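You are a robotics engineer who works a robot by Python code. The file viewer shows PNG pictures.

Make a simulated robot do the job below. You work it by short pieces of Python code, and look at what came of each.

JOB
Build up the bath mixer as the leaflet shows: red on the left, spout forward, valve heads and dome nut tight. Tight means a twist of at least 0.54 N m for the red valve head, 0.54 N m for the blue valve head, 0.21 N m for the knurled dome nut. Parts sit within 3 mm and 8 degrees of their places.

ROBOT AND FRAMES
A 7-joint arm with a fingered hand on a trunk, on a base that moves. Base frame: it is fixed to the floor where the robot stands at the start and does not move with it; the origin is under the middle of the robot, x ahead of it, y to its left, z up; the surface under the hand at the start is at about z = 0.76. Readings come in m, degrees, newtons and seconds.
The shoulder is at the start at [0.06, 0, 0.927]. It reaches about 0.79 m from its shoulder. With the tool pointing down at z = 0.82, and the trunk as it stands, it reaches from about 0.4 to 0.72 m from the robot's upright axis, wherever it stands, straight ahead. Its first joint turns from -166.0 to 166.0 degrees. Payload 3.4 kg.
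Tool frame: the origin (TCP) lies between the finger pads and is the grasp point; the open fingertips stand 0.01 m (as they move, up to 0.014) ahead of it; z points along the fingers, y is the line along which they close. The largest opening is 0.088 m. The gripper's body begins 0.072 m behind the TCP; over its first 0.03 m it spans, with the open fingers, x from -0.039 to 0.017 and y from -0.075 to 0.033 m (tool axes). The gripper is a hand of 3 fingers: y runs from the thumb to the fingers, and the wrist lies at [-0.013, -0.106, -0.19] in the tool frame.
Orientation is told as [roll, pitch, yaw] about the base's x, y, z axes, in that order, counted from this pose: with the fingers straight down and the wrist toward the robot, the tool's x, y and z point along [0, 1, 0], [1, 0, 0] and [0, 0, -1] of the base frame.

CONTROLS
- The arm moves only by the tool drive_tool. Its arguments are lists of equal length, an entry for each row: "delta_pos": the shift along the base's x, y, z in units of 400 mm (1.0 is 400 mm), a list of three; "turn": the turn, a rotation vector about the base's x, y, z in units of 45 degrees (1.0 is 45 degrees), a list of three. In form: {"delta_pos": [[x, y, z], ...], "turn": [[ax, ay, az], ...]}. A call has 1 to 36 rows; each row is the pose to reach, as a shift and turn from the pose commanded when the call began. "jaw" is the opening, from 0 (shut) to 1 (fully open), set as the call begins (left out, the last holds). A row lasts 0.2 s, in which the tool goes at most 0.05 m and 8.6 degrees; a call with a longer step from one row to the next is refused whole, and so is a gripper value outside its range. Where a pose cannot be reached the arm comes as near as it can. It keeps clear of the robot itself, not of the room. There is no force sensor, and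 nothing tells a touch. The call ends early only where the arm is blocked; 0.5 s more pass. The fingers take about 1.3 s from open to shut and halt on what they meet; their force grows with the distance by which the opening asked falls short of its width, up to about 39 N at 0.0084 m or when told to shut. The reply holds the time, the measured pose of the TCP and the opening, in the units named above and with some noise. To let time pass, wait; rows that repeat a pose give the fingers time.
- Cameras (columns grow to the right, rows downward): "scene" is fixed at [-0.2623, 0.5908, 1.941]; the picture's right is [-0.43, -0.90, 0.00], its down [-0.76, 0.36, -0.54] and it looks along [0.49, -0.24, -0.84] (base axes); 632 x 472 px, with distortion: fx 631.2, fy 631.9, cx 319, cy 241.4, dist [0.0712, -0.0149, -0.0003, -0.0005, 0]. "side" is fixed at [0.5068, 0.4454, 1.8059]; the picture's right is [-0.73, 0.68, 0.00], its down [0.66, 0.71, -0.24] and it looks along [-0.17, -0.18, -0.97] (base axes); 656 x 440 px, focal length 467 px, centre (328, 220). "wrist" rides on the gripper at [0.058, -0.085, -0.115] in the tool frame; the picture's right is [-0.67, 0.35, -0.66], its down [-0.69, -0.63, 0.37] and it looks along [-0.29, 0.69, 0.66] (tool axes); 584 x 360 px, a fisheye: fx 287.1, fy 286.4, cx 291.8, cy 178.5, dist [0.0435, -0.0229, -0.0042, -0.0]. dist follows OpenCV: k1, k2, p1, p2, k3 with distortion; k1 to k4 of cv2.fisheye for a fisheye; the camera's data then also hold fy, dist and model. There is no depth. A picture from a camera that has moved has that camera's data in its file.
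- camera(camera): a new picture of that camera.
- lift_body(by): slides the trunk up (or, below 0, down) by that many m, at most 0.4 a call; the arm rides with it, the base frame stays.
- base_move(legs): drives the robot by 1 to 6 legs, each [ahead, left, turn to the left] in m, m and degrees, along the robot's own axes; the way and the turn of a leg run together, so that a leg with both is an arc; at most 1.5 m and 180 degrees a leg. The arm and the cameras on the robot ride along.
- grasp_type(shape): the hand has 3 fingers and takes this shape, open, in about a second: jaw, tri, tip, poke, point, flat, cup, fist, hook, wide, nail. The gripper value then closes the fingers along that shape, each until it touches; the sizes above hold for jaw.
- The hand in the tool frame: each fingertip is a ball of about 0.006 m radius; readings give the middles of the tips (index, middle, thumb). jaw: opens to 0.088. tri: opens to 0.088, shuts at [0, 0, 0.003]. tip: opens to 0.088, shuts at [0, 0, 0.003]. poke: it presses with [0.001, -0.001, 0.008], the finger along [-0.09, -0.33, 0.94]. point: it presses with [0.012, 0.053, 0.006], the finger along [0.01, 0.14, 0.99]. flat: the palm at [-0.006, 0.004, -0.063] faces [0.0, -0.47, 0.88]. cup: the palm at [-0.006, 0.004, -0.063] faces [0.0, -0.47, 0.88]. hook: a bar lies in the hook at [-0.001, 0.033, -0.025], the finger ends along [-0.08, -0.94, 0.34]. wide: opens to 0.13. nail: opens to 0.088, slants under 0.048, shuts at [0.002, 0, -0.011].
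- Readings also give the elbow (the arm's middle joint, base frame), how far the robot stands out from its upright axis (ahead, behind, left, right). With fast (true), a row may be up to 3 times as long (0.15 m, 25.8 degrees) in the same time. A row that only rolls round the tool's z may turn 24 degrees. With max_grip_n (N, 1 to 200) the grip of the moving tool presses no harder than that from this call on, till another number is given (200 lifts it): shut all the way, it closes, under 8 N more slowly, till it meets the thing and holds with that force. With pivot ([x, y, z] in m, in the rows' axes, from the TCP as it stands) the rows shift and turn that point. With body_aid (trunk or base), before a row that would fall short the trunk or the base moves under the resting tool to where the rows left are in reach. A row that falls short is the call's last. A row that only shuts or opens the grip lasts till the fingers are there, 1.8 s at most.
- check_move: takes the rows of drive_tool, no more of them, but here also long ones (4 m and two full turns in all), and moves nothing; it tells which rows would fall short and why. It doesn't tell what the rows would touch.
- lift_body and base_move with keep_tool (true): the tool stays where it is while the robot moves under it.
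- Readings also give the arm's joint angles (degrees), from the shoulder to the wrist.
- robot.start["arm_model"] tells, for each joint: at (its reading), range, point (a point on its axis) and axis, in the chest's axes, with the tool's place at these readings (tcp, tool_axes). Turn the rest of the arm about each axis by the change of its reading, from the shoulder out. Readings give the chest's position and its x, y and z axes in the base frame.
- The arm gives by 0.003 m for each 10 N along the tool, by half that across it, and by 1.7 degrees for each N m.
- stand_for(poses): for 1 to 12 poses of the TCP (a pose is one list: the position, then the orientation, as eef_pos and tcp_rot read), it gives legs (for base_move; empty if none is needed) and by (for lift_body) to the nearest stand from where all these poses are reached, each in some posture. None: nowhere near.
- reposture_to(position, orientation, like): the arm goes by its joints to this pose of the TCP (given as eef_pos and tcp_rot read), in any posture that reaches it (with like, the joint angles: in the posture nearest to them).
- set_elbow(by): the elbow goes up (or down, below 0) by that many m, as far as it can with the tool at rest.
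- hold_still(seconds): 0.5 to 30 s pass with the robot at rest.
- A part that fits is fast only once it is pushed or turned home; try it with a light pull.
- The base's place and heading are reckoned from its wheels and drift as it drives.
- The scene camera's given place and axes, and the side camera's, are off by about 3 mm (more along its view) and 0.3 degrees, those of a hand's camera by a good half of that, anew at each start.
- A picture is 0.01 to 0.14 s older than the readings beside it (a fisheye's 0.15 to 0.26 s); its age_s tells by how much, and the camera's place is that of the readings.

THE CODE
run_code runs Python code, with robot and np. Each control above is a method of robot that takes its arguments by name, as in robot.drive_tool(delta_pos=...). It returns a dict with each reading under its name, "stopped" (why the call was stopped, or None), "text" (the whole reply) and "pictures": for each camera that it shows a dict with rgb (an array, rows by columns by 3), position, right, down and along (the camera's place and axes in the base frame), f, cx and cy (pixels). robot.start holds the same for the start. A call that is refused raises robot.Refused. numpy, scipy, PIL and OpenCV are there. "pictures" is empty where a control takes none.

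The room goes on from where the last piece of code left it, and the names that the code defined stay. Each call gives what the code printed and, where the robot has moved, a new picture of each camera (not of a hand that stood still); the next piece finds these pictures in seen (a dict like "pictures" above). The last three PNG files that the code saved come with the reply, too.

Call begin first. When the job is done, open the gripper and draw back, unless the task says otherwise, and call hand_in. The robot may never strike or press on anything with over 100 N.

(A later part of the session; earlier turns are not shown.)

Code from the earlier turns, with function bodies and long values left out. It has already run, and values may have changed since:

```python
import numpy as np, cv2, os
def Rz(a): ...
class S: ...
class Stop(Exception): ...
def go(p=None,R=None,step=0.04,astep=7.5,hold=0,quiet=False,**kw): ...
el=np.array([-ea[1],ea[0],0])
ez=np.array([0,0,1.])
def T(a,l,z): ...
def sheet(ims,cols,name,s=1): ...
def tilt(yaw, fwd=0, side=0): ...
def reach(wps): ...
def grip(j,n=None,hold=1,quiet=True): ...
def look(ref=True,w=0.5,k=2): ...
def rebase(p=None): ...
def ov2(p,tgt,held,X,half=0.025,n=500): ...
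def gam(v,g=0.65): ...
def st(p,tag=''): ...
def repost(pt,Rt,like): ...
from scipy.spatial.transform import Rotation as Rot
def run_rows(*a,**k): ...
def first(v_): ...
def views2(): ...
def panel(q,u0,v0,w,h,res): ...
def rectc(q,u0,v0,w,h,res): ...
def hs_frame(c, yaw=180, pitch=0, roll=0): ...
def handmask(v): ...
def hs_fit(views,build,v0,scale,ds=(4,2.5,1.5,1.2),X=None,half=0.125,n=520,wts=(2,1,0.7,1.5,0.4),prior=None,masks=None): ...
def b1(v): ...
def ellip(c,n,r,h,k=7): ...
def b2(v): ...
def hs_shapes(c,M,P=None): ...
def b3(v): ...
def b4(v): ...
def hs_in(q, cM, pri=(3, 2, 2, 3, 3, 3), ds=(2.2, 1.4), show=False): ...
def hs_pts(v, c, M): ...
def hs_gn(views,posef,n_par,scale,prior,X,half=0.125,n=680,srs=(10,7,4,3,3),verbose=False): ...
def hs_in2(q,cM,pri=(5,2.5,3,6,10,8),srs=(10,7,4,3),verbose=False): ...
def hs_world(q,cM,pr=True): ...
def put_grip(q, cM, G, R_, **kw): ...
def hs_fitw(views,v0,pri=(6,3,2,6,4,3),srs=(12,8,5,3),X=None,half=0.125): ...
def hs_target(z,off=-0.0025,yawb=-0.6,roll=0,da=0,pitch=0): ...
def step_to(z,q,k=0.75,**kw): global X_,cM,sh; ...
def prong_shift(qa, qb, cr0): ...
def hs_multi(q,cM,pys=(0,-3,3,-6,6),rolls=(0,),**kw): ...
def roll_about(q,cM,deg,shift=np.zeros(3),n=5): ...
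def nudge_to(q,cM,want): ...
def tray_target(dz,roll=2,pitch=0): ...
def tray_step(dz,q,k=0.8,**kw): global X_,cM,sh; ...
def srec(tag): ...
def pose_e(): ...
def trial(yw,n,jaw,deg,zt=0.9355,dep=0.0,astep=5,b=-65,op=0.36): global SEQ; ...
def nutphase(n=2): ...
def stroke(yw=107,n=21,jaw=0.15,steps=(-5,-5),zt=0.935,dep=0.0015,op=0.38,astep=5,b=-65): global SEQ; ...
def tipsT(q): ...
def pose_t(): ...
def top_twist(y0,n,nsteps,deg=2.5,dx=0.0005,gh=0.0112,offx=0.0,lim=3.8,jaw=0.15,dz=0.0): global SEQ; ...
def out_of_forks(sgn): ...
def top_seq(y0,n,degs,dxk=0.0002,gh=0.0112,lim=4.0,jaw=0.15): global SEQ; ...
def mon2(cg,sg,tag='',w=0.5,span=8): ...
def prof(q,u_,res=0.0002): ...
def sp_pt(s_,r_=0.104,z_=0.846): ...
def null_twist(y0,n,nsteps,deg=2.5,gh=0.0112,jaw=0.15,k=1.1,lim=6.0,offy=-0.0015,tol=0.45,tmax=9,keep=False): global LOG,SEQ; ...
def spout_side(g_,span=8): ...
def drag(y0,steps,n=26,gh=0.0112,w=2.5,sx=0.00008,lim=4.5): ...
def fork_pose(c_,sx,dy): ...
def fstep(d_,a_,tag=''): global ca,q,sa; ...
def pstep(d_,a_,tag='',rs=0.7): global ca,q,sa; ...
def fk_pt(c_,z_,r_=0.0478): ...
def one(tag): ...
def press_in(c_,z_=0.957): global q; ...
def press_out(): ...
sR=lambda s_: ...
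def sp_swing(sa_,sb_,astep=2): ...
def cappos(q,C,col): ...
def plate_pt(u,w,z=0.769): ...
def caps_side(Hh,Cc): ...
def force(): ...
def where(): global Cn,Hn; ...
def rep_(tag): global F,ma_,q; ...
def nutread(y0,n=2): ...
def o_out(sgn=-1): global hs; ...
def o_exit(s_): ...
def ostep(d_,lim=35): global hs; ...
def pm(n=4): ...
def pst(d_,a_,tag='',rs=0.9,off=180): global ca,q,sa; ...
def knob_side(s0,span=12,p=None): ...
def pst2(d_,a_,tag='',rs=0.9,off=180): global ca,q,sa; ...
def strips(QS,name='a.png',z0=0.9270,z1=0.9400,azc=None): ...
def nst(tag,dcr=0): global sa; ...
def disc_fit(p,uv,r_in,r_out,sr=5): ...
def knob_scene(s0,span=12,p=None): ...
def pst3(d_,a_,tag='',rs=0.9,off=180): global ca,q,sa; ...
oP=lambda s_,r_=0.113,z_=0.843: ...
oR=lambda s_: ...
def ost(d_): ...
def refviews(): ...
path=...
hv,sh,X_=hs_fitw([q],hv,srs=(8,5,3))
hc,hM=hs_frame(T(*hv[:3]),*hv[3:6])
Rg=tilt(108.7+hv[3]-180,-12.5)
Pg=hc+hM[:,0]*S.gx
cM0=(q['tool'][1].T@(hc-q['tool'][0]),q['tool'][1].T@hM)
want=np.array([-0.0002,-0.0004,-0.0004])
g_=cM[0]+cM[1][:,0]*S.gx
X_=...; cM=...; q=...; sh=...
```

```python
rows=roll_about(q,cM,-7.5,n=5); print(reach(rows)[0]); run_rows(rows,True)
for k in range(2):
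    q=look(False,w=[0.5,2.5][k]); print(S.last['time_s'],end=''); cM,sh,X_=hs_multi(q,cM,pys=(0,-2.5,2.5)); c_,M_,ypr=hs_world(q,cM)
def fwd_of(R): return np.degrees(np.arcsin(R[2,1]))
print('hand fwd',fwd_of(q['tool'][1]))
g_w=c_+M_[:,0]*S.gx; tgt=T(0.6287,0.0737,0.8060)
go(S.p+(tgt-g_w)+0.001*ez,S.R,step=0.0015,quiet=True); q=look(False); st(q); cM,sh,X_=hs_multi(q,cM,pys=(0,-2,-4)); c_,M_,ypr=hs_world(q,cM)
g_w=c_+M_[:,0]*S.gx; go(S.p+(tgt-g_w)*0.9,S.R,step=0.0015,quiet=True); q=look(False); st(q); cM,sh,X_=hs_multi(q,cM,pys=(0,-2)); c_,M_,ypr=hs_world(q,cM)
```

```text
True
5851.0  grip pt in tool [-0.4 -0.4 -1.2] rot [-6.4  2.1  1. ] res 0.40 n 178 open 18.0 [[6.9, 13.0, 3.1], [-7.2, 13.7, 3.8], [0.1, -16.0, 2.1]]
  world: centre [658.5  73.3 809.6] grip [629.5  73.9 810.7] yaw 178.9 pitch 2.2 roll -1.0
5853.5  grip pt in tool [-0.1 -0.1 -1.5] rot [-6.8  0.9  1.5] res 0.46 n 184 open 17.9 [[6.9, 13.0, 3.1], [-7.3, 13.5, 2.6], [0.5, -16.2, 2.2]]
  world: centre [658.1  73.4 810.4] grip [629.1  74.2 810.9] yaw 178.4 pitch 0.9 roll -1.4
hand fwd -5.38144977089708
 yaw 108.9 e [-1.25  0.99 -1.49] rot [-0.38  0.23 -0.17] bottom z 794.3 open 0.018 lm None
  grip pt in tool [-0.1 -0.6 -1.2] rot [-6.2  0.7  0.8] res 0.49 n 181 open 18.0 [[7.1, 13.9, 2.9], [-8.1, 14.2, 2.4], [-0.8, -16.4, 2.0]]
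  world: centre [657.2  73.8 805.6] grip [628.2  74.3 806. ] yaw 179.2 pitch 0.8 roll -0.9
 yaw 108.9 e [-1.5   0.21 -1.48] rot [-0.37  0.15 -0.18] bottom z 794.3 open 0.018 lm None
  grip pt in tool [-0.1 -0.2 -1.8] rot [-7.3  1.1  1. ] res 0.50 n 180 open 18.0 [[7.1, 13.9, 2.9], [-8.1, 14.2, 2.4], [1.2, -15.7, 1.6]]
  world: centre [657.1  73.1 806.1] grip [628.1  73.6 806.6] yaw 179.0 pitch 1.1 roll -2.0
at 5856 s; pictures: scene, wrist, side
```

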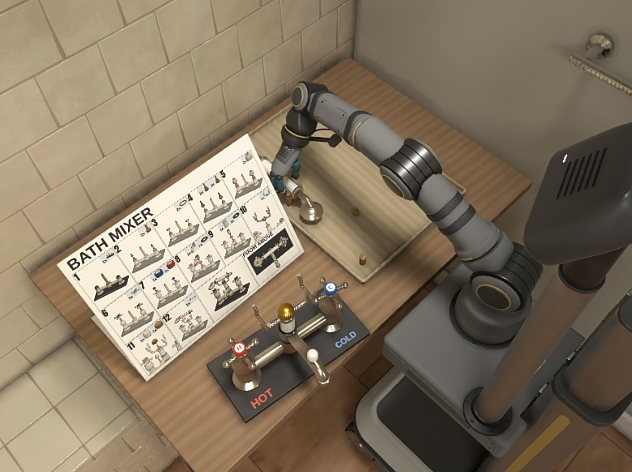

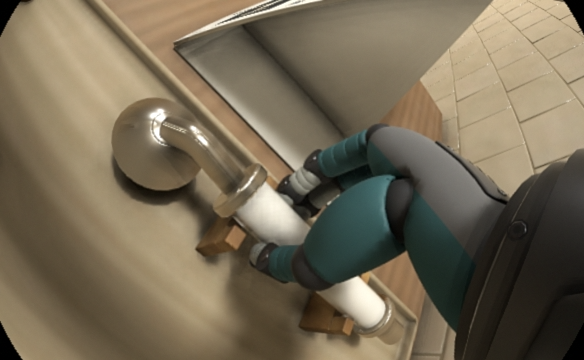

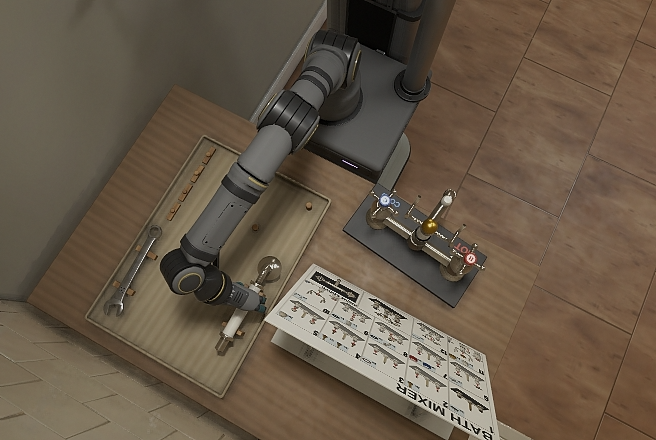

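```python
grip(0.42,hold=4); q=look(False,w=1.0); st(q); cM,sh,X_=hs_multi(q,cM,pys=(0,),rolls=(0,-5,5)); c_,M_,ypr=hs_world(q,cM)
q=look(False,w=2.0); cM,sh,X_=hs_multi(q,cM,pys=(0,),rolls=(0,-3,3)); c_,M_,ypr=hs_world(q,cM)
sheet([gam(ov2(q,sh,[],X_,0.125,900),0.8)],1,'a.png')
```

```text
yaw 108.9 e [-0.7  -0.08  0.31] rot [-0.39  0.13 -0.28] bottom z 796.1 open 0.0342 lm None
  grip pt in tool [-0.1 -1.4  1.1] rot [-16.8  -0.3  -0.1] res 0.52 n 184 open 34.2 [[6.8, 24.0, 3.1], [-7.2, 24.3, 4.1], [0.5, -25.0, 3.3]]
  world: centre [657.8  71.6 805.7] grip [628.8  71.6 805.7] yaw 180.0 pitch -0.2 roll -11.4
  grip pt in tool [-0.1 -1.4  1.2] rot [-17.   -0.3  -0.1] res 0.55 n 185 open 34.2 [[6.8, 24.0, 3.1], [-7.2, 24.3, 4.1], [0.5, -25.0, 3.3]]
  world: centre [657.8  71.6 805.6] grip [628.8  71.6 805.5] yaw -180.0 pitch -0.2 roll -11.6
at 5861 s; pictures: scene, wrist, side, a.png
```

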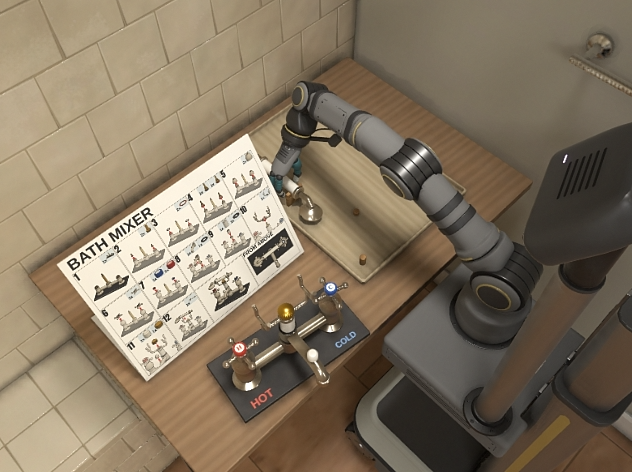

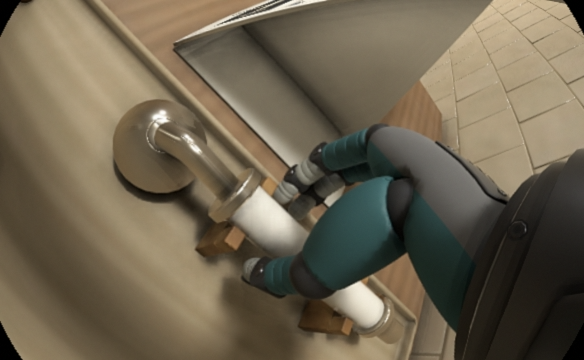

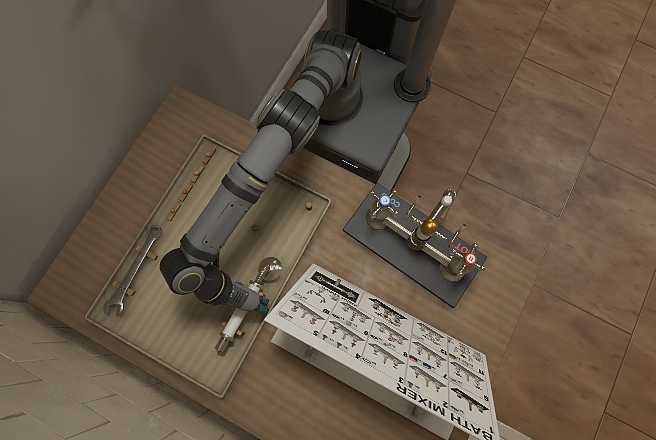

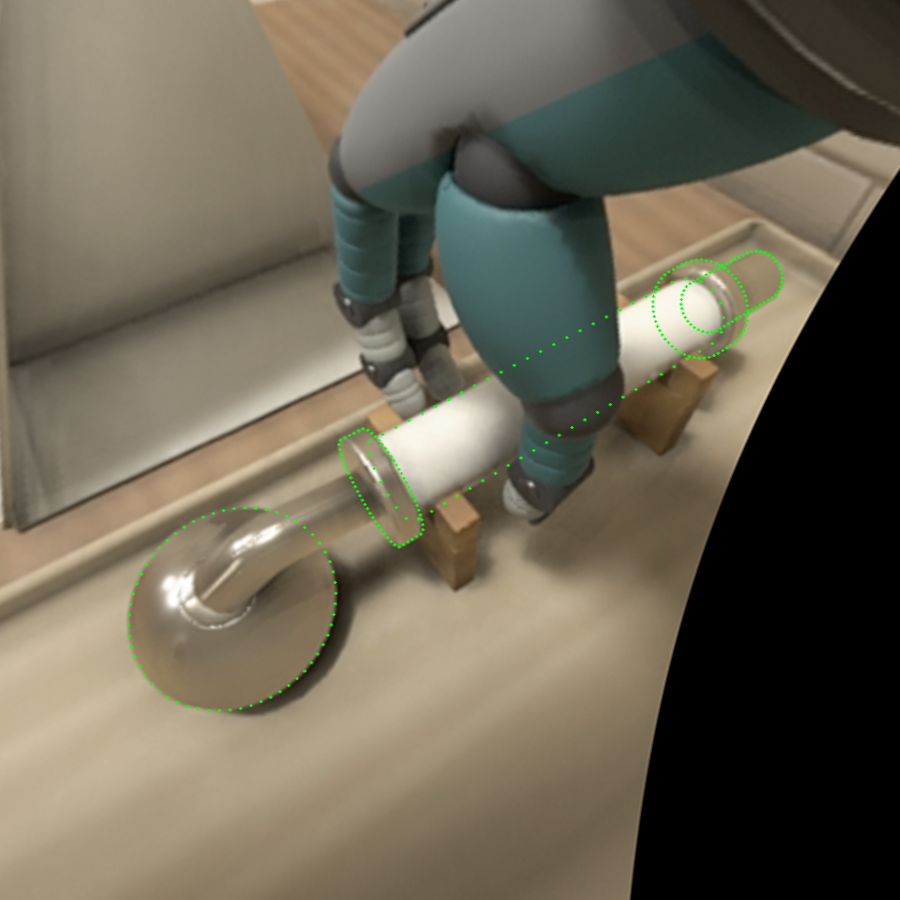

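```python
rebase(q); hc,hM,ypr=hs_world(q,cM,False); S.gx=0.0288
Rg=tilt(108.7+ypr[0]%360-180,10.5); Pg=hc+hM[:,0]*S.gx-Rg@np.array([0,-0.0003,-0.0002])
print(reach([(Pg,Rg)])[0])
go(Pg,Rg,step=0.002,astep=3,quiet=True); q=look(False); st(q)
cM0=(q['tool'][1].T@(hc-q['tool'][0]),q['tool'][1].T@hM); cM,sh,X_=hs_in2(q,cM0,srs=(8,5,3)); hs_world(q,cM)
want=np.array([0.0,-0.0003,-0.0002])
for _ in range(3):
    g_=cM[0]+cM[1][:,0]*S.gx
    if np.abs(g_-want).max()<0.0005: break
    q,cM,sh,X_=nudge_to(q,cM,want)
g_=cM[0]+cM[1][:,0]*S.gx; print(g_*1000); hs_world(q,cM)
assert np.abs(g_-want).max()<0.001
grip(0.19,n=18,hold=4); q=look(False); st(q); cM,sh,X_=hs_multi(q,cM,pys=(0,),rolls=(0,4,-4)); hs_world(q,cM)
go(S.p+0.005*ez,S.R,step=0.002,quiet=True)
q=look(False); cM,sh,X_=hs_multi(q,cM,pys=(0,-2.5,2.5)); c_,M_,ypr=hs_world(q,cM)
run_rows(roll_about(q,cM,-ypr[2],n=5),True)
for k in range(3):
    q=look(False,w=[0.5,2,2][k]); print(S.last['time_s'],end=''); cM,sh,X_=hs_multi(q,cM,pys=(0,-2.5,2.5))
hs_world(q,cM); st(q); print('hand fwd',fwd_of(q['tool'][1]))
```

```text
True
 yaw 108.7 e [-1.18 -0.72 -2.37] rot [ 0.12 -0.22 -0.07] bottom z 792.7 open 0.0342 lm None
  grip pt in tool [-0.7  0.  -2.4] rot [-0.2  0.2 -0. ] res 0.60 n 178 open 34.2 [[6.8, 24.0, 3.1], [-7.2, 24.3, 4.1], [0.5, -25.0, 3.3]]
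  world: centre [657.2  71.2 805.4] grip [628.4  71.2 805.4] yaw -180.0 pitch -0.1 roll -10.8
  grip pt in tool [ 0.2  0.  -0.6] rot [-0.   0.2 -0.1] res 0.73 n 172 open 34.2 [[6.8, 24.0, 3.1], [-7.2, 24.3, 4.1], [0.5, -25.0, 3.3]]
[ 0.2335  0.0126 -0.5576]
  world: centre [658.1  72.1 804.9] grip [629.3  72.  804.9] yaw -179.9 pitch -0.0 roll -10.6
 yaw 108.7 e [-1.08 -1.57 -2.61] rot [ 0.08 -0.15 -0.14] bottom z 794.7 open 0.0171 lm None
  grip pt in tool [ 0.1  0.9 -1.1] rot [-1.   0.4 -0.7] res 0.60 n 174 open 17.1 [[7.4, 13.4, 3.5], [-7.0, 14.9, 2.8], [0.1, -15.4, 2.0]]
  world: centre [656.9  71.8 806.2] grip [628.1  71.4 806.3] yaw -179.4 pitch 0.1 roll -11.5
  grip pt in tool [ 0.1  0.2 -1.1] rot [-3.6  1.4  0.2] res 0.50 n 181 open 18.4 [[6.4, 14.2, 2.7], [-7.0, 14.9, 2.8], [-0.1, -15.7, 1.9]]
  world: centre [657.   71.5 812.1] grip [628.3  71.5 812.8] yaw -179.9 pitch 1.3 roll -14.3
5872.6  grip pt in tool [ 0.1 -0.  -1.3] rot [-5.5 -0.6 -0.4] res 0.51 n 177 open 16.5 [[6.9, 15.3, 3.3], [-7.2, 15.0, 3.6], [-0.3, -15.0, 2.7]]
5874.6  grip pt in tool [ 0.   0.  -0.9] rot [-6.5  2.8  0.2] res 0.47 n 179 open 17.3 [[7.6, 15.0, 3.4], [-7.2, 15.0, 3.6], [-0.3, -15.0, 2.7]]
5876.6  grip pt in tool [-0.1  0.3 -0.7] rot [-6.3  1.9 -0.1] res 0.47 n 173 open 17.3 [[7.5, 15.4, 4.1], [-7.7, 15.1, 3.0], [-0.3, -15.0, 2.7]]
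  world: centre [657.8  73.3 813.4] grip [629.   73.2 814.3] yaw -179.9 pitch 1.8 roll -3.0
 yaw 108.7 e [-1.21  0.97  0.96] rot [ 0.52  0.07 -0.04] bottom z 803.1 open 0.0173 lm None
hand fwd -3.264662514923572
at 5877 s; pictures: scene, wrist, side
```

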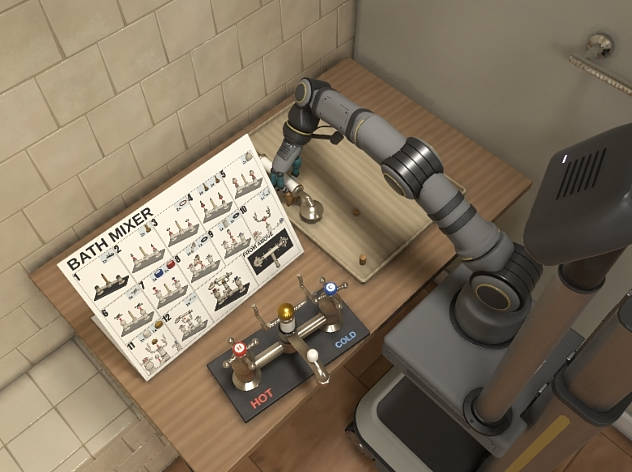

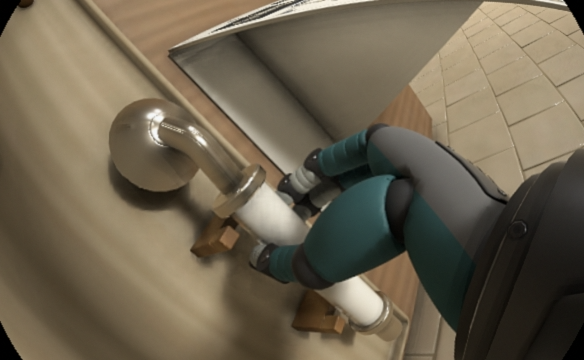

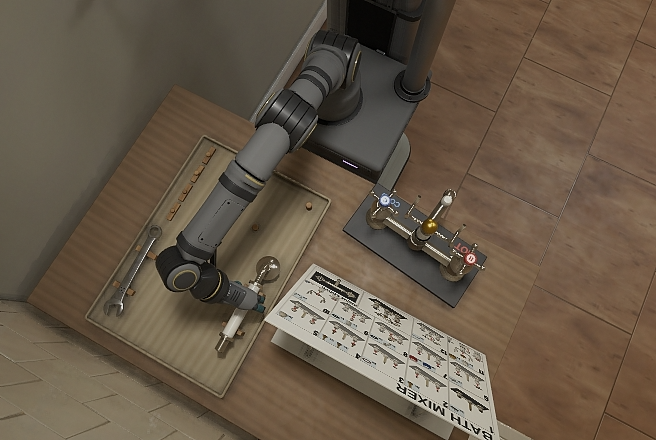

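```python
c_,M_,ypr=hs_world(q,cM,False)
run_rows(roll_about(q,cM,-ypr[2],n=2),True); q=look(False); cM,sh,X_=hs_multi(q,cM,pys=(0,-2.5,2.5)); c_,M_,ypr=hs_world(q,cM)
tgt=T(0.6287,0.0728,0.8058)
g_w=c_+M_[:,0]*S.gx; go(S.p+(tgt-g_w)+0.002*ez,S.R,step=0.002,quiet=True); q=look(False); cM,sh,X_=hs_multi(q,cM,pys=(0,-2,2)); c_,M_,ypr=hs_world(q,cM)
g_w=c_+M_[:,0]*S.gx; go(S.p+(tgt-g_w),S.R,step=0.0015,quiet=True); q=look(False); cM,sh,X_=hs_multi(q,cM,pys=(0,-2)); c_,M_,ypr=hs_world(q,cM)
print('hand fwd',fwd_of(q['tool'][1]))
for n_ in (9,4,1.5):
    run_rows([(S.p,S.R)]*3,True,max_grip_n=n_); q=look(False); print('N',n_,end=''); cM,sh,X_=hs_multi(q,cM,pys=(0,),rolls=(0,-3,3)); hs_world(q,cM)
```

```text
grip pt in tool [-0.1  0.6 -0.7] rot [-5.3  1.8  0. ] res 0.42 n 182 open 17.9 [[6.7, 14.6, 4.0], [-6.4, 14.7, 3.8], [0.0, -15.8, 2.1]]
  world: centre [658.   73.6 811.2] grip [629.2  73.7 812.1] yaw 179.9 pitch 1.8 roll 1.2
  grip pt in tool [-0.1  0.5 -1.3] rot [-6.5  1.  -0.4] res 0.47 n 181 open 15.7 [[6.6, 15.2, 4.0], [-7.1, 14.8, 4.0], [0.2, -15.1, 2.6]]
  world: centre [656.8  71.4 808.4] grip [628.   71.3 808.9] yaw -179.7 pitch 0.9 roll 0.0
  grip pt in tool [ 0.2  0.2 -1.1] rot [-6.5 -0.1 -0.8] res 0.47 n 180 open 15.6 [[8.3, 15.0, 2.8], [-7.1, 14.8, 4.0], [0.3, -16.1, 2.7]]
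  world: centre [658.2  71.9 805.9] grip [629.4  71.5 805.8] yaw -179.3 pitch -0.1 roll -0.2
hand fwd -6.346992972231867
N 9  grip pt in tool [ 0.   0.  -1.1] rot [-7.4 -0.1 -0.8] res 0.45 n 182 open 15.9 [[8.6, 15.5, 3.4], [-7.1, 14.8, 4.0], [0.3, -16.1, 2.7]]
  world: centre [658.3  71.6 805.9] grip [629.5  71.3 805.8] yaw -179.4 pitch -0.1 roll -1.0
N 4  grip pt in tool [ 0.   0.  -1.2] rot [-7.4 -0.1 -0.7] res 0.47 n 182 open 15.9 [[8.6, 15.5, 3.4], [-7.1, 14.8, 4.0], [0.3, -16.1, 2.7]]
  world: centre [658.3  71.6 805.9] grip [629.5  71.3 805.8] yaw -179.4 pitch -0.1 roll -1.0
N 1.5  grip pt in tool [ 0.   0.  -1.1] rot [-7.4 -0.1 -0.8] res 0.45 n 182 open 15.9 [[8.6, 15.5, 3.4], [-7.1, 14.8, 4.0], [0.3, -16.1, 2.7]]
  world: centre [658.3  71.6 805.9] grip [629.5  71.3 805.8] yaw -179.4 pitch -0.1 roll -1.0
at 5885 s; pictures: scene, wrist, side
```

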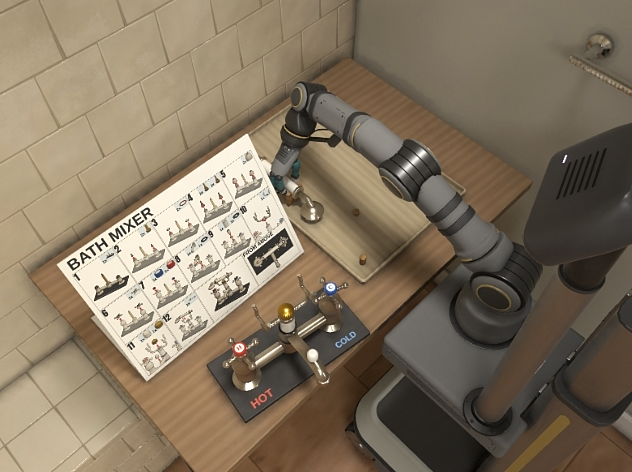

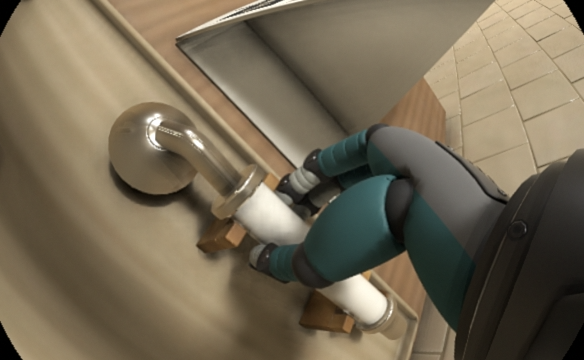

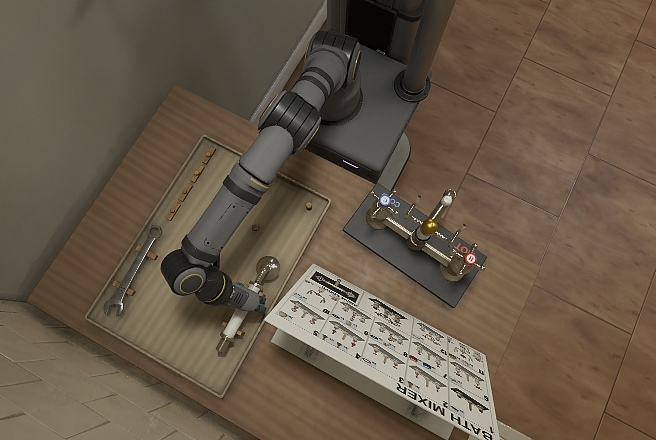

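```python
for j_ in (0.226,0.262,0.298,0.36):
    grip(j_,n=18,hold=2); q=look(False); print('jaw',j_,end=''); cM,sh,X_=hs_multi(q,cM,pys=(0,),rolls=(0,-4,4)); hs_world(q,cM)
```

```text
jaw 0.226  grip pt in tool [ 0.  -0.1 -1.2] rot [-5.8 -0.2 -0.8] res 0.46 n 184 open 17.2 [[7.9, 15.7, 4.0], [-7.7, 16.4, 4.3], [-0.1, -17.7, 2.8]]
  world: centre [658.2  72.1 805.8] grip [629.4  71.8 805.7] yaw -179.3 pitch -0.2 roll 0.6
jaw 0.262  grip pt in tool [ 0.1  0.2 -1.1] rot [-4.1 -0.2 -0.7] res 0.56 n 181 open 22.2 [[7.9, 17.7, 4.3], [-6.3, 18.4, 2.9], [0.2, -17.8, 1.0]]
  world: centre [658.2  72.3 805.8] grip [629.4  72.  805.7] yaw -179.4 pitch -0.2 roll 2.3
jaw 0.298  grip pt in tool [ 0.1  0.3 -1. ] rot [-4.3 -0.2 -0.7] res 0.52 n 180 open 26.9 [[8.0, 18.9, 4.2], [-6.5, 19.2, 2.2], [0.2, -19.5, 2.1]]
  world: centre [658.1  72.4 805.7] grip [629.3  72.1 805.5] yaw -179.4 pitch -0.2 roll 2.1
jaw 0.36  grip pt in tool [ 0.1  0.2 -1.1] rot [-4.3 -0.2 -0.8] res 0.58 n 179 open 31.6 [[8.3, 21.5, 4.2], [-6.3, 22.2, 3.3], [-0.7, -23.7, 2.0]]
  world: centre [658.1  72.4 805.7] grip [629.3  72.1 805.6] yaw -179.4 pitch -0.2 roll 2.1
at 5891 s; pictures: scene, wrist, side
```

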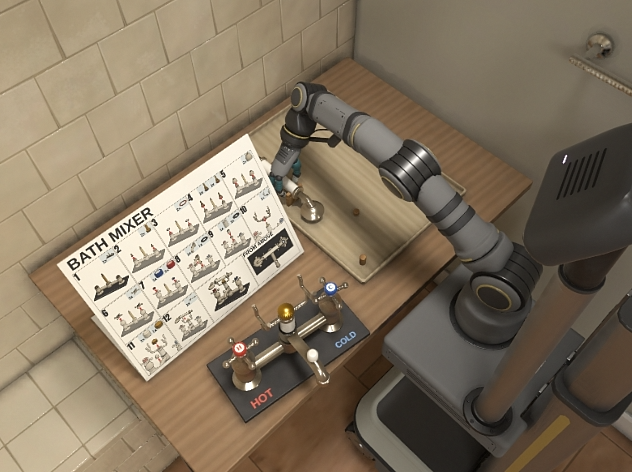

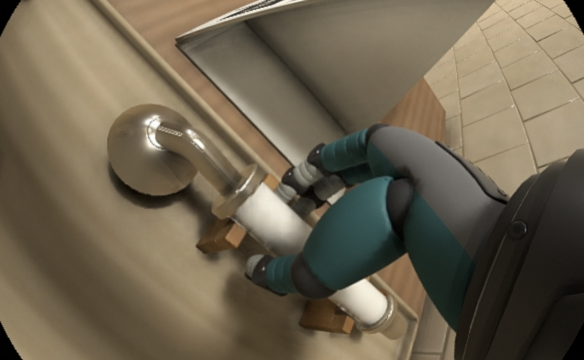

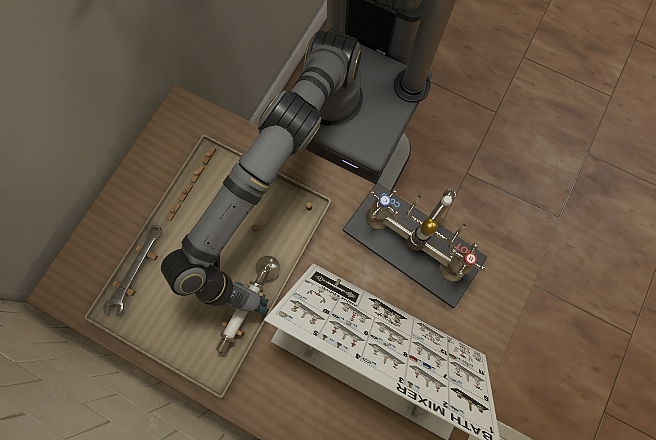

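```python
grip(0.42,n=18,hold=2); q=look(False); rebase(q); hc,hM,ypr=hs_world(q,cM,False); S.gx=0.0283
Rg=tilt(108.7+ypr[0]%360-180,4); Pg=hc+hM[:,0]*S.gx-Rg@np.array([0,-0.0003,0.0003])
go(Pg,Rg,step=0.002,astep=3,quiet=True); q=look(False); st(q)
cM0=(q['tool'][1].T@(hc-q['tool'][0]),q['tool'][1].T@hM); cM,sh,X_=hs_in2(q,cM0,srs=(8,5,3)); hs_world(q,cM)
want=np.array([0.0,-0.0002,-0.0002])
for _ in range(4):
    g_=cM[0]+cM[1][:,0]*S.gx
    if np.abs(g_-want).max()<0.0005: break
    q,cM,sh,X_=nudge_to(q,cM,want)
g_=cM[0]+cM[1][:,0]*S.gx; print(g_*1000); hs_world(q,cM)
assert np.abs(g_-want).max()<0.0009
grip(0.19,n=18,hold=4); q=look(False); st(q); cM,sh,X_=hs_multi(q,cM,pys=(0,),rolls=(0,4,-4)); hs_world(q,cM)
go(S.p+0.006*ez,S.R,step=0.002,quiet=True)
for k in range(4):
    q=look(False,w=[0.5,2,2,2][k]); print(S.last['time_s'],end=''); cM,sh,X_=hs_multi(q,cM,pys=(0,-2.5,2.5))
hs_world(q,cM); st(q); print('hand fwd',fwd_of(q['tool'][1]))
```

```text
yaw 109.3 e [ 1.07  0.59 -0.88] rot [-0.45 -0.23  0.46] bottom z 794.6 open 0.0368 lm None
  grip pt in tool [ 0.4  0.4 -0.3] rot [ 6.8 -0.   0.2] res 0.70 n 166 open 36.8 [[7.2, 24.6, 4.5], [-7.7, 24.3, 4.2], [0.2, -25.3, 1.3]]
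  world: centre [658.9  73.3 805.4] grip [630.6  72.9 805.4] yaw -179.1 pitch -0.1 roll 3.3
  grip pt in tool [-0.1 -0.8 -0.7] rot [6.7 0.  0.2] res 0.74 n 171 open 36.8 [[7.2, 24.6, 4.5], [-7.7, 24.3, 4.2], [0.2, -25.3, 1.3]]
  grip pt in tool [-0.   0.2 -0.1] rot [ 7.2 -0.   0.3] res 0.76 n 168 open 36.8 [[7.2, 24.6, 4.5], [-7.7, 24.3, 4.2], [0.2, -25.3, 1.3]]
[-0.0006  0.2238 -0.1262]
  world: centre [658.4  73.5 805.2] grip [630.1  73.1 805.1] yaw -179.2 pitch -0.0 roll 3.6
 yaw 109.3 e [ 0.32  1.1  -1.79] rot [-0.43 -0.21  0.42] bottom z 794.2 open 0.0176 lm None
  grip pt in tool [-0.1 -1.2 -0.4] rot [0.2 0.  0.4] res 0.70 n 167 open 17.6 [[7.9, 13.8, 3.4], [-7.4, 13.5, 2.9], [1.0, -17.3, 2.4]]
  world: centre [658.6  72.2 805. ] grip [630.3  71.9 805. ] yaw -179.4 pitch -0.0 roll -3.3
5900.3  grip pt in tool [ 0.3 -1.5  0.5] rot [0.7 0.3 0.2] res 0.58 n 174 open 16.3 [[7.3, 12.9, 3.4], [-6.4, 13.7, 3.2], [1.7, -17.9, 2.6]]
5902.3  grip pt in tool [ 0.2 -1.5  0.6] rot [ 0.9 -0.   0.8] res 0.54 n 180 open 17.1 [[7.3, 12.9, 3.4], [-6.4, 13.7, 3.2], [1.7, -17.9, 2.6]]
5904.3  grip pt in tool [ 0.1 -1.8  0.8] rot [0.9 1.7 0.5] res 0.55 n 177 open 18.5 [[7.1, 13.2, 3.3], [-7.0, 14.4, 2.7], [1.2, -18.9, 1.5]]
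5906.3  grip pt in tool [ 0.2 -1.4  0.9] rot [1.  0.3 0.7] res 0.61 n 177 open 16.9 [[8.1, 12.7, 4.6], [-7.0, 14.4, 2.7], [1.2, -17.7, 3.2]]
  world: centre [657.5  70.4 810. ] grip [629.2  70.2 810.1] yaw -179.7 pitch 0.3 roll -2.5
 yaw 109.3 e [ 0.12 -0.63 -1.4 ] rot [-0.39 -0.23  0.38] bottom z 800.6 open 0.0169 lm None
hand fwd 3.5567874680984986
at 5906 s; pictures: scene, wrist, side
```

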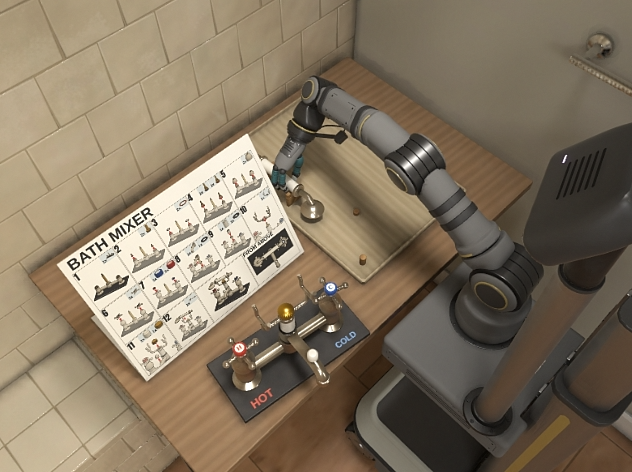

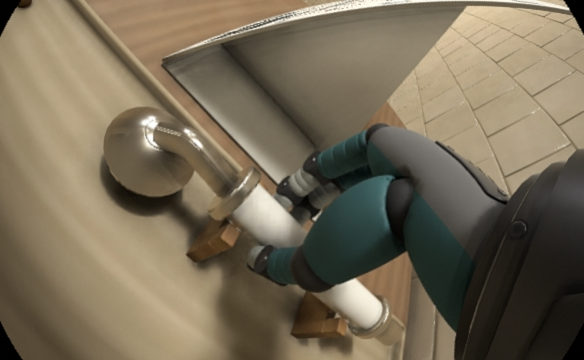

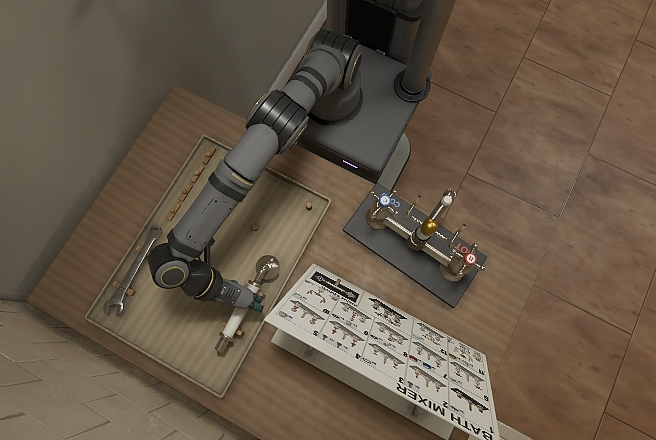

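```python
c_,M_,ypr=hs_world(q,cM,False)
tgt=T(0.6295,0.0724,0.8056)
g_w=c_+M_[:,0]*S.gx; go(S.p+(tgt-g_w)+0.002*ez,S.R,step=0.002,quiet=True); q=look(False); cM,sh,X_=hs_multi(q,cM,pys=(0,-2,2)); c_,M_,ypr=hs_world(q,cM)
g_w=c_+M_[:,0]*S.gx; go(S.p+(tgt-g_w),S.R,step=0.0015,quiet=True); q=look(False); cM,sh,X_=hs_multi(q,cM,pys=(0,-2)); c_,M_,ypr=hs_world(q,cM)
for j_ in (0.226,0.262,0.298,0.40):
    grip(j_,n=18,hold=2); q=look(False); print('jaw',j_,end=''); cM,sh,X_=hs_multi(q,cM,pys=(0,),rolls=(0,-4,4)); hs_world(q,cM)
want=np.array([0.0,-0.0004,-0.0011])
for _ in range(4):
    g_=cM[0]+cM[1][:,0]*S.gx
    if np.abs(g_-want).max()<0.0005: break
    q,cM,sh,X_=nudge_to(q,cM,want)
g_=cM[0]+cM[1][:,0]*S.gx; print(g_*1000); hs_world(q,cM)
assert np.abs(g_-want).max()<0.0009
grip(0.19,n=18,hold=4); q=look(False); st(q); cM,sh,X_=hs_multi(q,cM,pys=(0,),rolls=(0,4,-4)); hs_world(q,cM)
go(S.p+0.006*ez,S.R,step=0.002,quiet=True)
for k in range(4):
    q=look(False,w=[0.5,2,2,2][k]); print(S.last['time_s'],end=''); cM,sh,X_=hs_multi(q,cM,pys=(0,-2.5,2.5))
hs_world(q,cM); st(q); print('hand fwd',fwd_of(q['tool'][1]))
```

```text
grip pt in tool [ 0.3 -1.6  0.8] rot [1.3 1.4 0.8] res 0.61 n 175 open 16.2 [[7.0, 12.2, 4.2], [-7.6, 12.9, 4.5], [1.7, -17.8, 2.0]]
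  world: centre [658.5  73.  806.5] grip [630.2  72.8 807.2] yaw -179.6 pitch 1.4 roll -2.1
  grip pt in tool [ 0.  -1.5  0.6] rot [1.  0.5 0.1] res 0.68 n 174 open 17.6 [[7.1, 12.8, 3.2], [-6.4, 13.3, 3.0], [1.7, -17.8, 2.0]]
  world: centre [657.6  72.1 805.7] grip [629.3  71.6 805.9] yaw -179.0 pitch 0.4 roll -2.5
jaw 0.226  grip pt in tool [ 0.3 -1.8  2.1] rot [ 0.1 -0.1  0.1] res 0.65 n 181 open 20.6 [[8.4, 15.2, 3.9], [-7.2, 15.6, 3.0], [1.1, -18.7, 1.3]]
  world: centre [655.7  73.4 805.8] grip [627.4  73.  805.8] yaw -179.2 pitch -0.1 roll -3.5
jaw 0.262  grip pt in tool [ 0.3 -0.8  2.3] rot [ 5.5 -0.2  0.2] res 0.75 n 177 open 23.5 [[7.9, 18.6, 3.8], [-6.6, 17.3, 2.6], [-0.5, -18.7, 2.2]]
  world: centre [655.7  74.1 806. ] grip [627.4  73.8 805.9] yaw -179.2 pitch -0.2 roll 2.0
jaw 0.298  grip pt in tool [ 0.3 -0.9  2.3] rot [ 5.3 -0.2  0.2] res 0.66 n 174 open 25.8 [[7.3, 18.4, 4.1], [-6.5, 18.5, 3.3], [-0.4, -19.9, 1.4]]
  world: centre [655.6  74.2 806. ] grip [627.3  73.8 805.9] yaw -179.2 pitch -0.2 roll 1.7
jaw 0.4  grip pt in tool [ 0.3 -1.   2.2] rot [ 5.6 -0.1  0.2] res 0.64 n 174 open 35.4 [[6.8, 23.3, 3.2], [-7.2, 23.0, 4.0], [0.4, -23.1, 1.3]]
  world: centre [655.6  74.1 806. ] grip [627.3  73.7 806. ] yaw -179.2 pitch -0.1 roll 2.0
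  grip pt in tool [ 1.  -0.5 -0.3] rot [ 5.6 -0.1  0.1] res 0.72 n 171 open 35.4 [[6.8, 23.3, 3.2], [-7.2, 23.0, 4.0], [0.4, -23.1, 1.3]]
  grip pt in tool [-0.7 -0.7 -1.3] rot [5.8 0.  0.1] res 0.77 n 169 open 35.4 [[6.8, 23.3, 3.2], [-7.2, 23.0, 4.0], [0.4, -23.1, 1.3]]
  grip pt in tool [ 0.1 -0.3 -1.5] rot [ 5.5 -0.   0.1] res 0.70 n 169 open 35.4 [[6.8, 23.3, 3.2], [-7.2, 23.0, 4.0], [0.4, -23.1, 1.3]]
[ 0.13   -0.2706 -1.5367]
  world: centre [656.   72.4 804.8] grip [627.7  72.  804.7] yaw -179.1 pitch -0.2 roll 1.9
 yaw 109.3 e [-0.14 -0.04 -0.39] rot [-0.36 -0.07  0.41] bottom z 793.5 open 0.019 lm None
  grip pt in tool [ 0.  -0.5 -2.1] rot [ 7.6 -0.   0.4] res 0.66 n 167 open 19.0 [[6.7, 14.3, 3.3], [-7.3, 13.3, 2.6], [0.4, -16.1, 2.0]]
  world: centre [656.6  73.1 806.1] grip [628.3  72.7 806.1] yaw -179.3 pitch 0.1 roll 4.0
5922.5  grip pt in tool [-1.3 -0.8 -3.4] rot [ 9.3 -1.9 -0. ] res 0.78 n 169 open 17.5 [[7.8, 13.0, 3.1], [-7.6, 13.0, 2.5], [0.4, -16.1, 2.0]]
5924.5  grip pt in tool [-1.8 -1.2 -3.4] rot [10.5  0.7 -0.9] res 0.81 n 160 open 17.8 [[7.8, 13.0, 3.1], [-7.1, 13.6, 3.7], [-0.5, -17.0, 1.6]]
5926.5  grip pt in tool [-2.5 -1.5 -3. ] rot [11.1  1.4 -0.8] res 0.69 n 160 open 17.7 [[7.8, 13.0, 3.1], [-7.8, 12.9, 3.3], [-0.5, -17.0, 1.6]]
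5928.5  grip pt in tool [-1.1 -2.4 -3.3] rot [ 4.9 -3.9 -2.4] res 0.77 n 148 open 16.9 [[8.0, 13.8, 3.8], [-6.4, 13.7, 4.5], [0.3, -18.4, 2.7]]
  world: centre [659.2  72.1 815.7] grip [631.   70.5 813.8] yaw -176.7 pitch -4.0 roll 1.5
 yaw 109.3 e [1.34 0.14 0.23] rot [-0.48 -0.15  0.4 ] bottom z 800.1 open 0.0169 lm None
hand fwd 3.49900125105091
at 5928 s; pictures: scene, wrist, side
```

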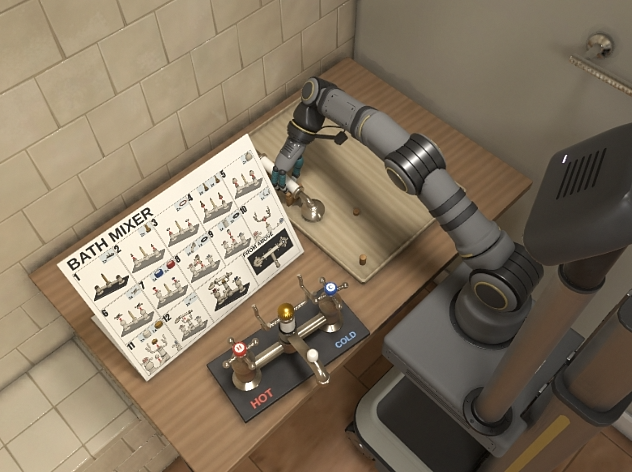

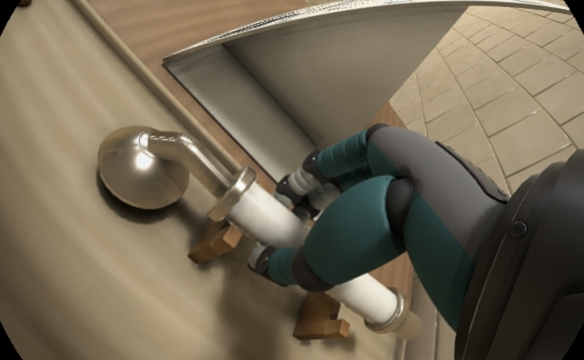

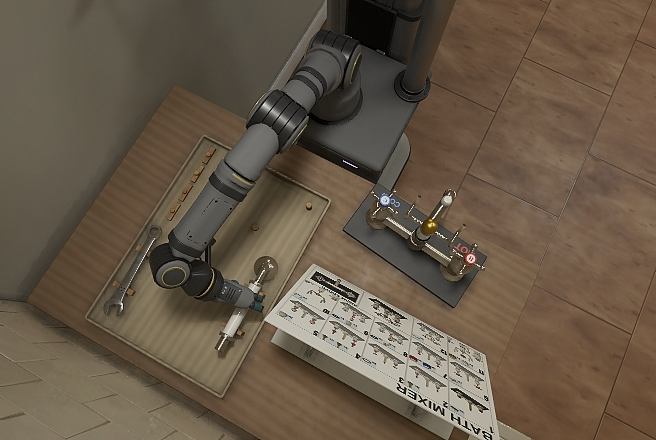

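```python
q=look(False); cM,sh,X_=hs_multi(q,cM,pys=(0,-3,3),rolls=(0,-8,-16,8)); cM,sh,X_=hs_multi(q,cM,pys=(0,-2),rolls=(0,-5)); c_,M_,ypr=hs_world(q,cM)
sheet([gam(ov2(q,sh,[],X_,0.125,900),0.8)],1,'a.png')
```

```text
grip pt in tool [-0.9 -1.6 -2.2] rot [13.  -4.6 -1.1] res 0.57 n 175 open 16.9 [[8.0, 13.8, 3.8], [-6.4, 13.7, 4.5], [0.3, -18.4, 2.7]]
  grip pt in tool [-0.9 -1.5 -2.2] rot [12.9 -4.6 -1.1] res 0.62 n 174 open 16.9 [[8.0, 13.8, 3.8], [-6.4, 13.7, 4.5], [0.3, -18.4, 2.7]]
  world: centre [659.   72.6 814.9] grip [630.8  71.4 812.7] yaw -177.6 pitch -4.5 roll 9.4
at 5929 s; pictures: scene, wrist, side, a.png
```

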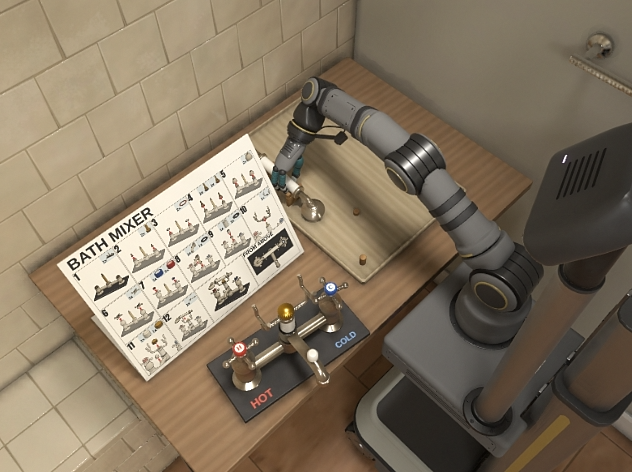

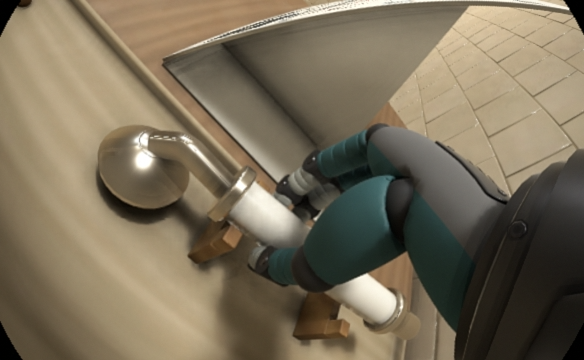

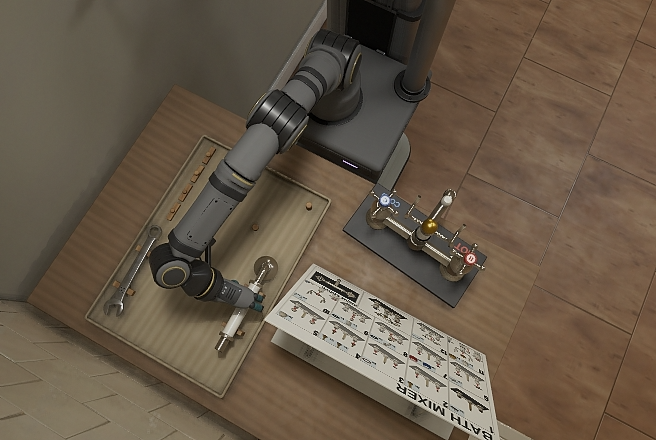

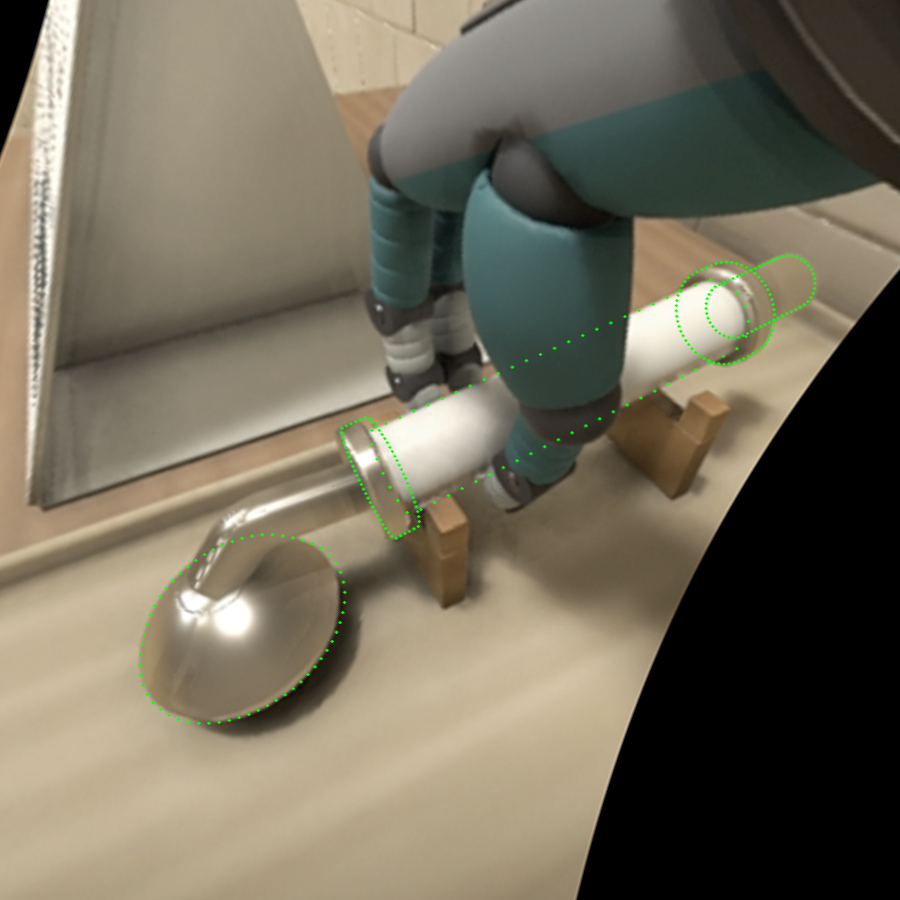

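```python
def grip_to(tgt,q,dyaw=0,droll=0,step=0.0015,k=1.0):
    c_,M_,ypr=hs_world(q,cM,False); g_w=c_+M_[:,0]*S.gx; G=S.p+S.R@(cM[0]+cM[1][:,0]*S.gx)
    ax=np.array([M_[0,0],M_[1,0],0]); ax/=np.linalg.norm(ax); Q=Rz(dyaw)@Rot.from_rotvec(ax*np.radians(droll)).as_matrix()
    go(G+Q@(S.p-G)+(tgt-g_w)*k,Q@S.R,step=step,astep=2,quiet=True)
tgt=T(0.6297,0.0724,0.8058)
grip_to(tgt+0.004*ez,q,dyaw=-1.5,droll=-5); q=look(False); cM,sh,X_=hs_multi(q,cM,pys=(0,2,4),rolls=(0,-4,4)); c_,M_,ypr=hs_world(q,cM)
grip_to(tgt+0.0018*ez,q,dyaw=-(ypr[0]%360-180.5)*0.8,droll=-np.clip(ypr[2]+2,-4,4)); q=look(False); cM,sh,X_=hs_multi(q,cM,pys=(0,2,4),rolls=(0,-4,4)); c_,M_,ypr=hs_world(q,cM)
grip_to(tgt,q); q=look(False); cM,sh,X_=hs_multi(q,cM,pys=(0,2),rolls=(0,-3,3)); c_,M_,ypr=hs_world(q,cM)
print('hand fwd',fwd_of(q['tool'][1]))
sheet([gam(ov2(q,sh,[],X_,0.125,900),0.8)],1,'a.png')
```

```text
grip pt in tool [-0.7 -1.7 -2. ] rot [14.  -5.3 -1.1] res 0.54 n 165 open 16.9 [[8.0, 13.8, 3.8], [-6.4, 13.7, 4.5], [0.3, -18.4, 2.7]]
  world: centre [657.1  72.9 812.1] grip [629.   72.6 809.5] yaw -179.5 pitch -5.4 roll 5.4
  grip pt in tool [ 0.4 -1.2 -0.5] rot [22.5 -1.7  0.5] res 0.67 n 151 open 17.0 [[8.0, 13.8, 3.8], [-6.4, 13.7, 4.5], [0.3, -18.4, 2.7]]
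  world: centre [657.3  73.4 806.1] grip [629.   74.  805.4] yaw 178.8 pitch -1.5 roll 9.6
  grip pt in tool [-0.8 -1.5 -1.4] rot [16.4 -1.3 -1.5] res 0.68 n 151 open 17.0 [[8.0, 13.8, 3.8], [-6.4, 13.7, 4.5], [0.2, -18.1, 2.4]]
  world: centre [657.3  71.5 806.9] grip [629.   71.1 806.3] yaw -179.2 pitch -1.2 roll 3.5
hand fwd 12.905381684318524
at 5933 s; pictures: scene, wrist, side, a.png
```

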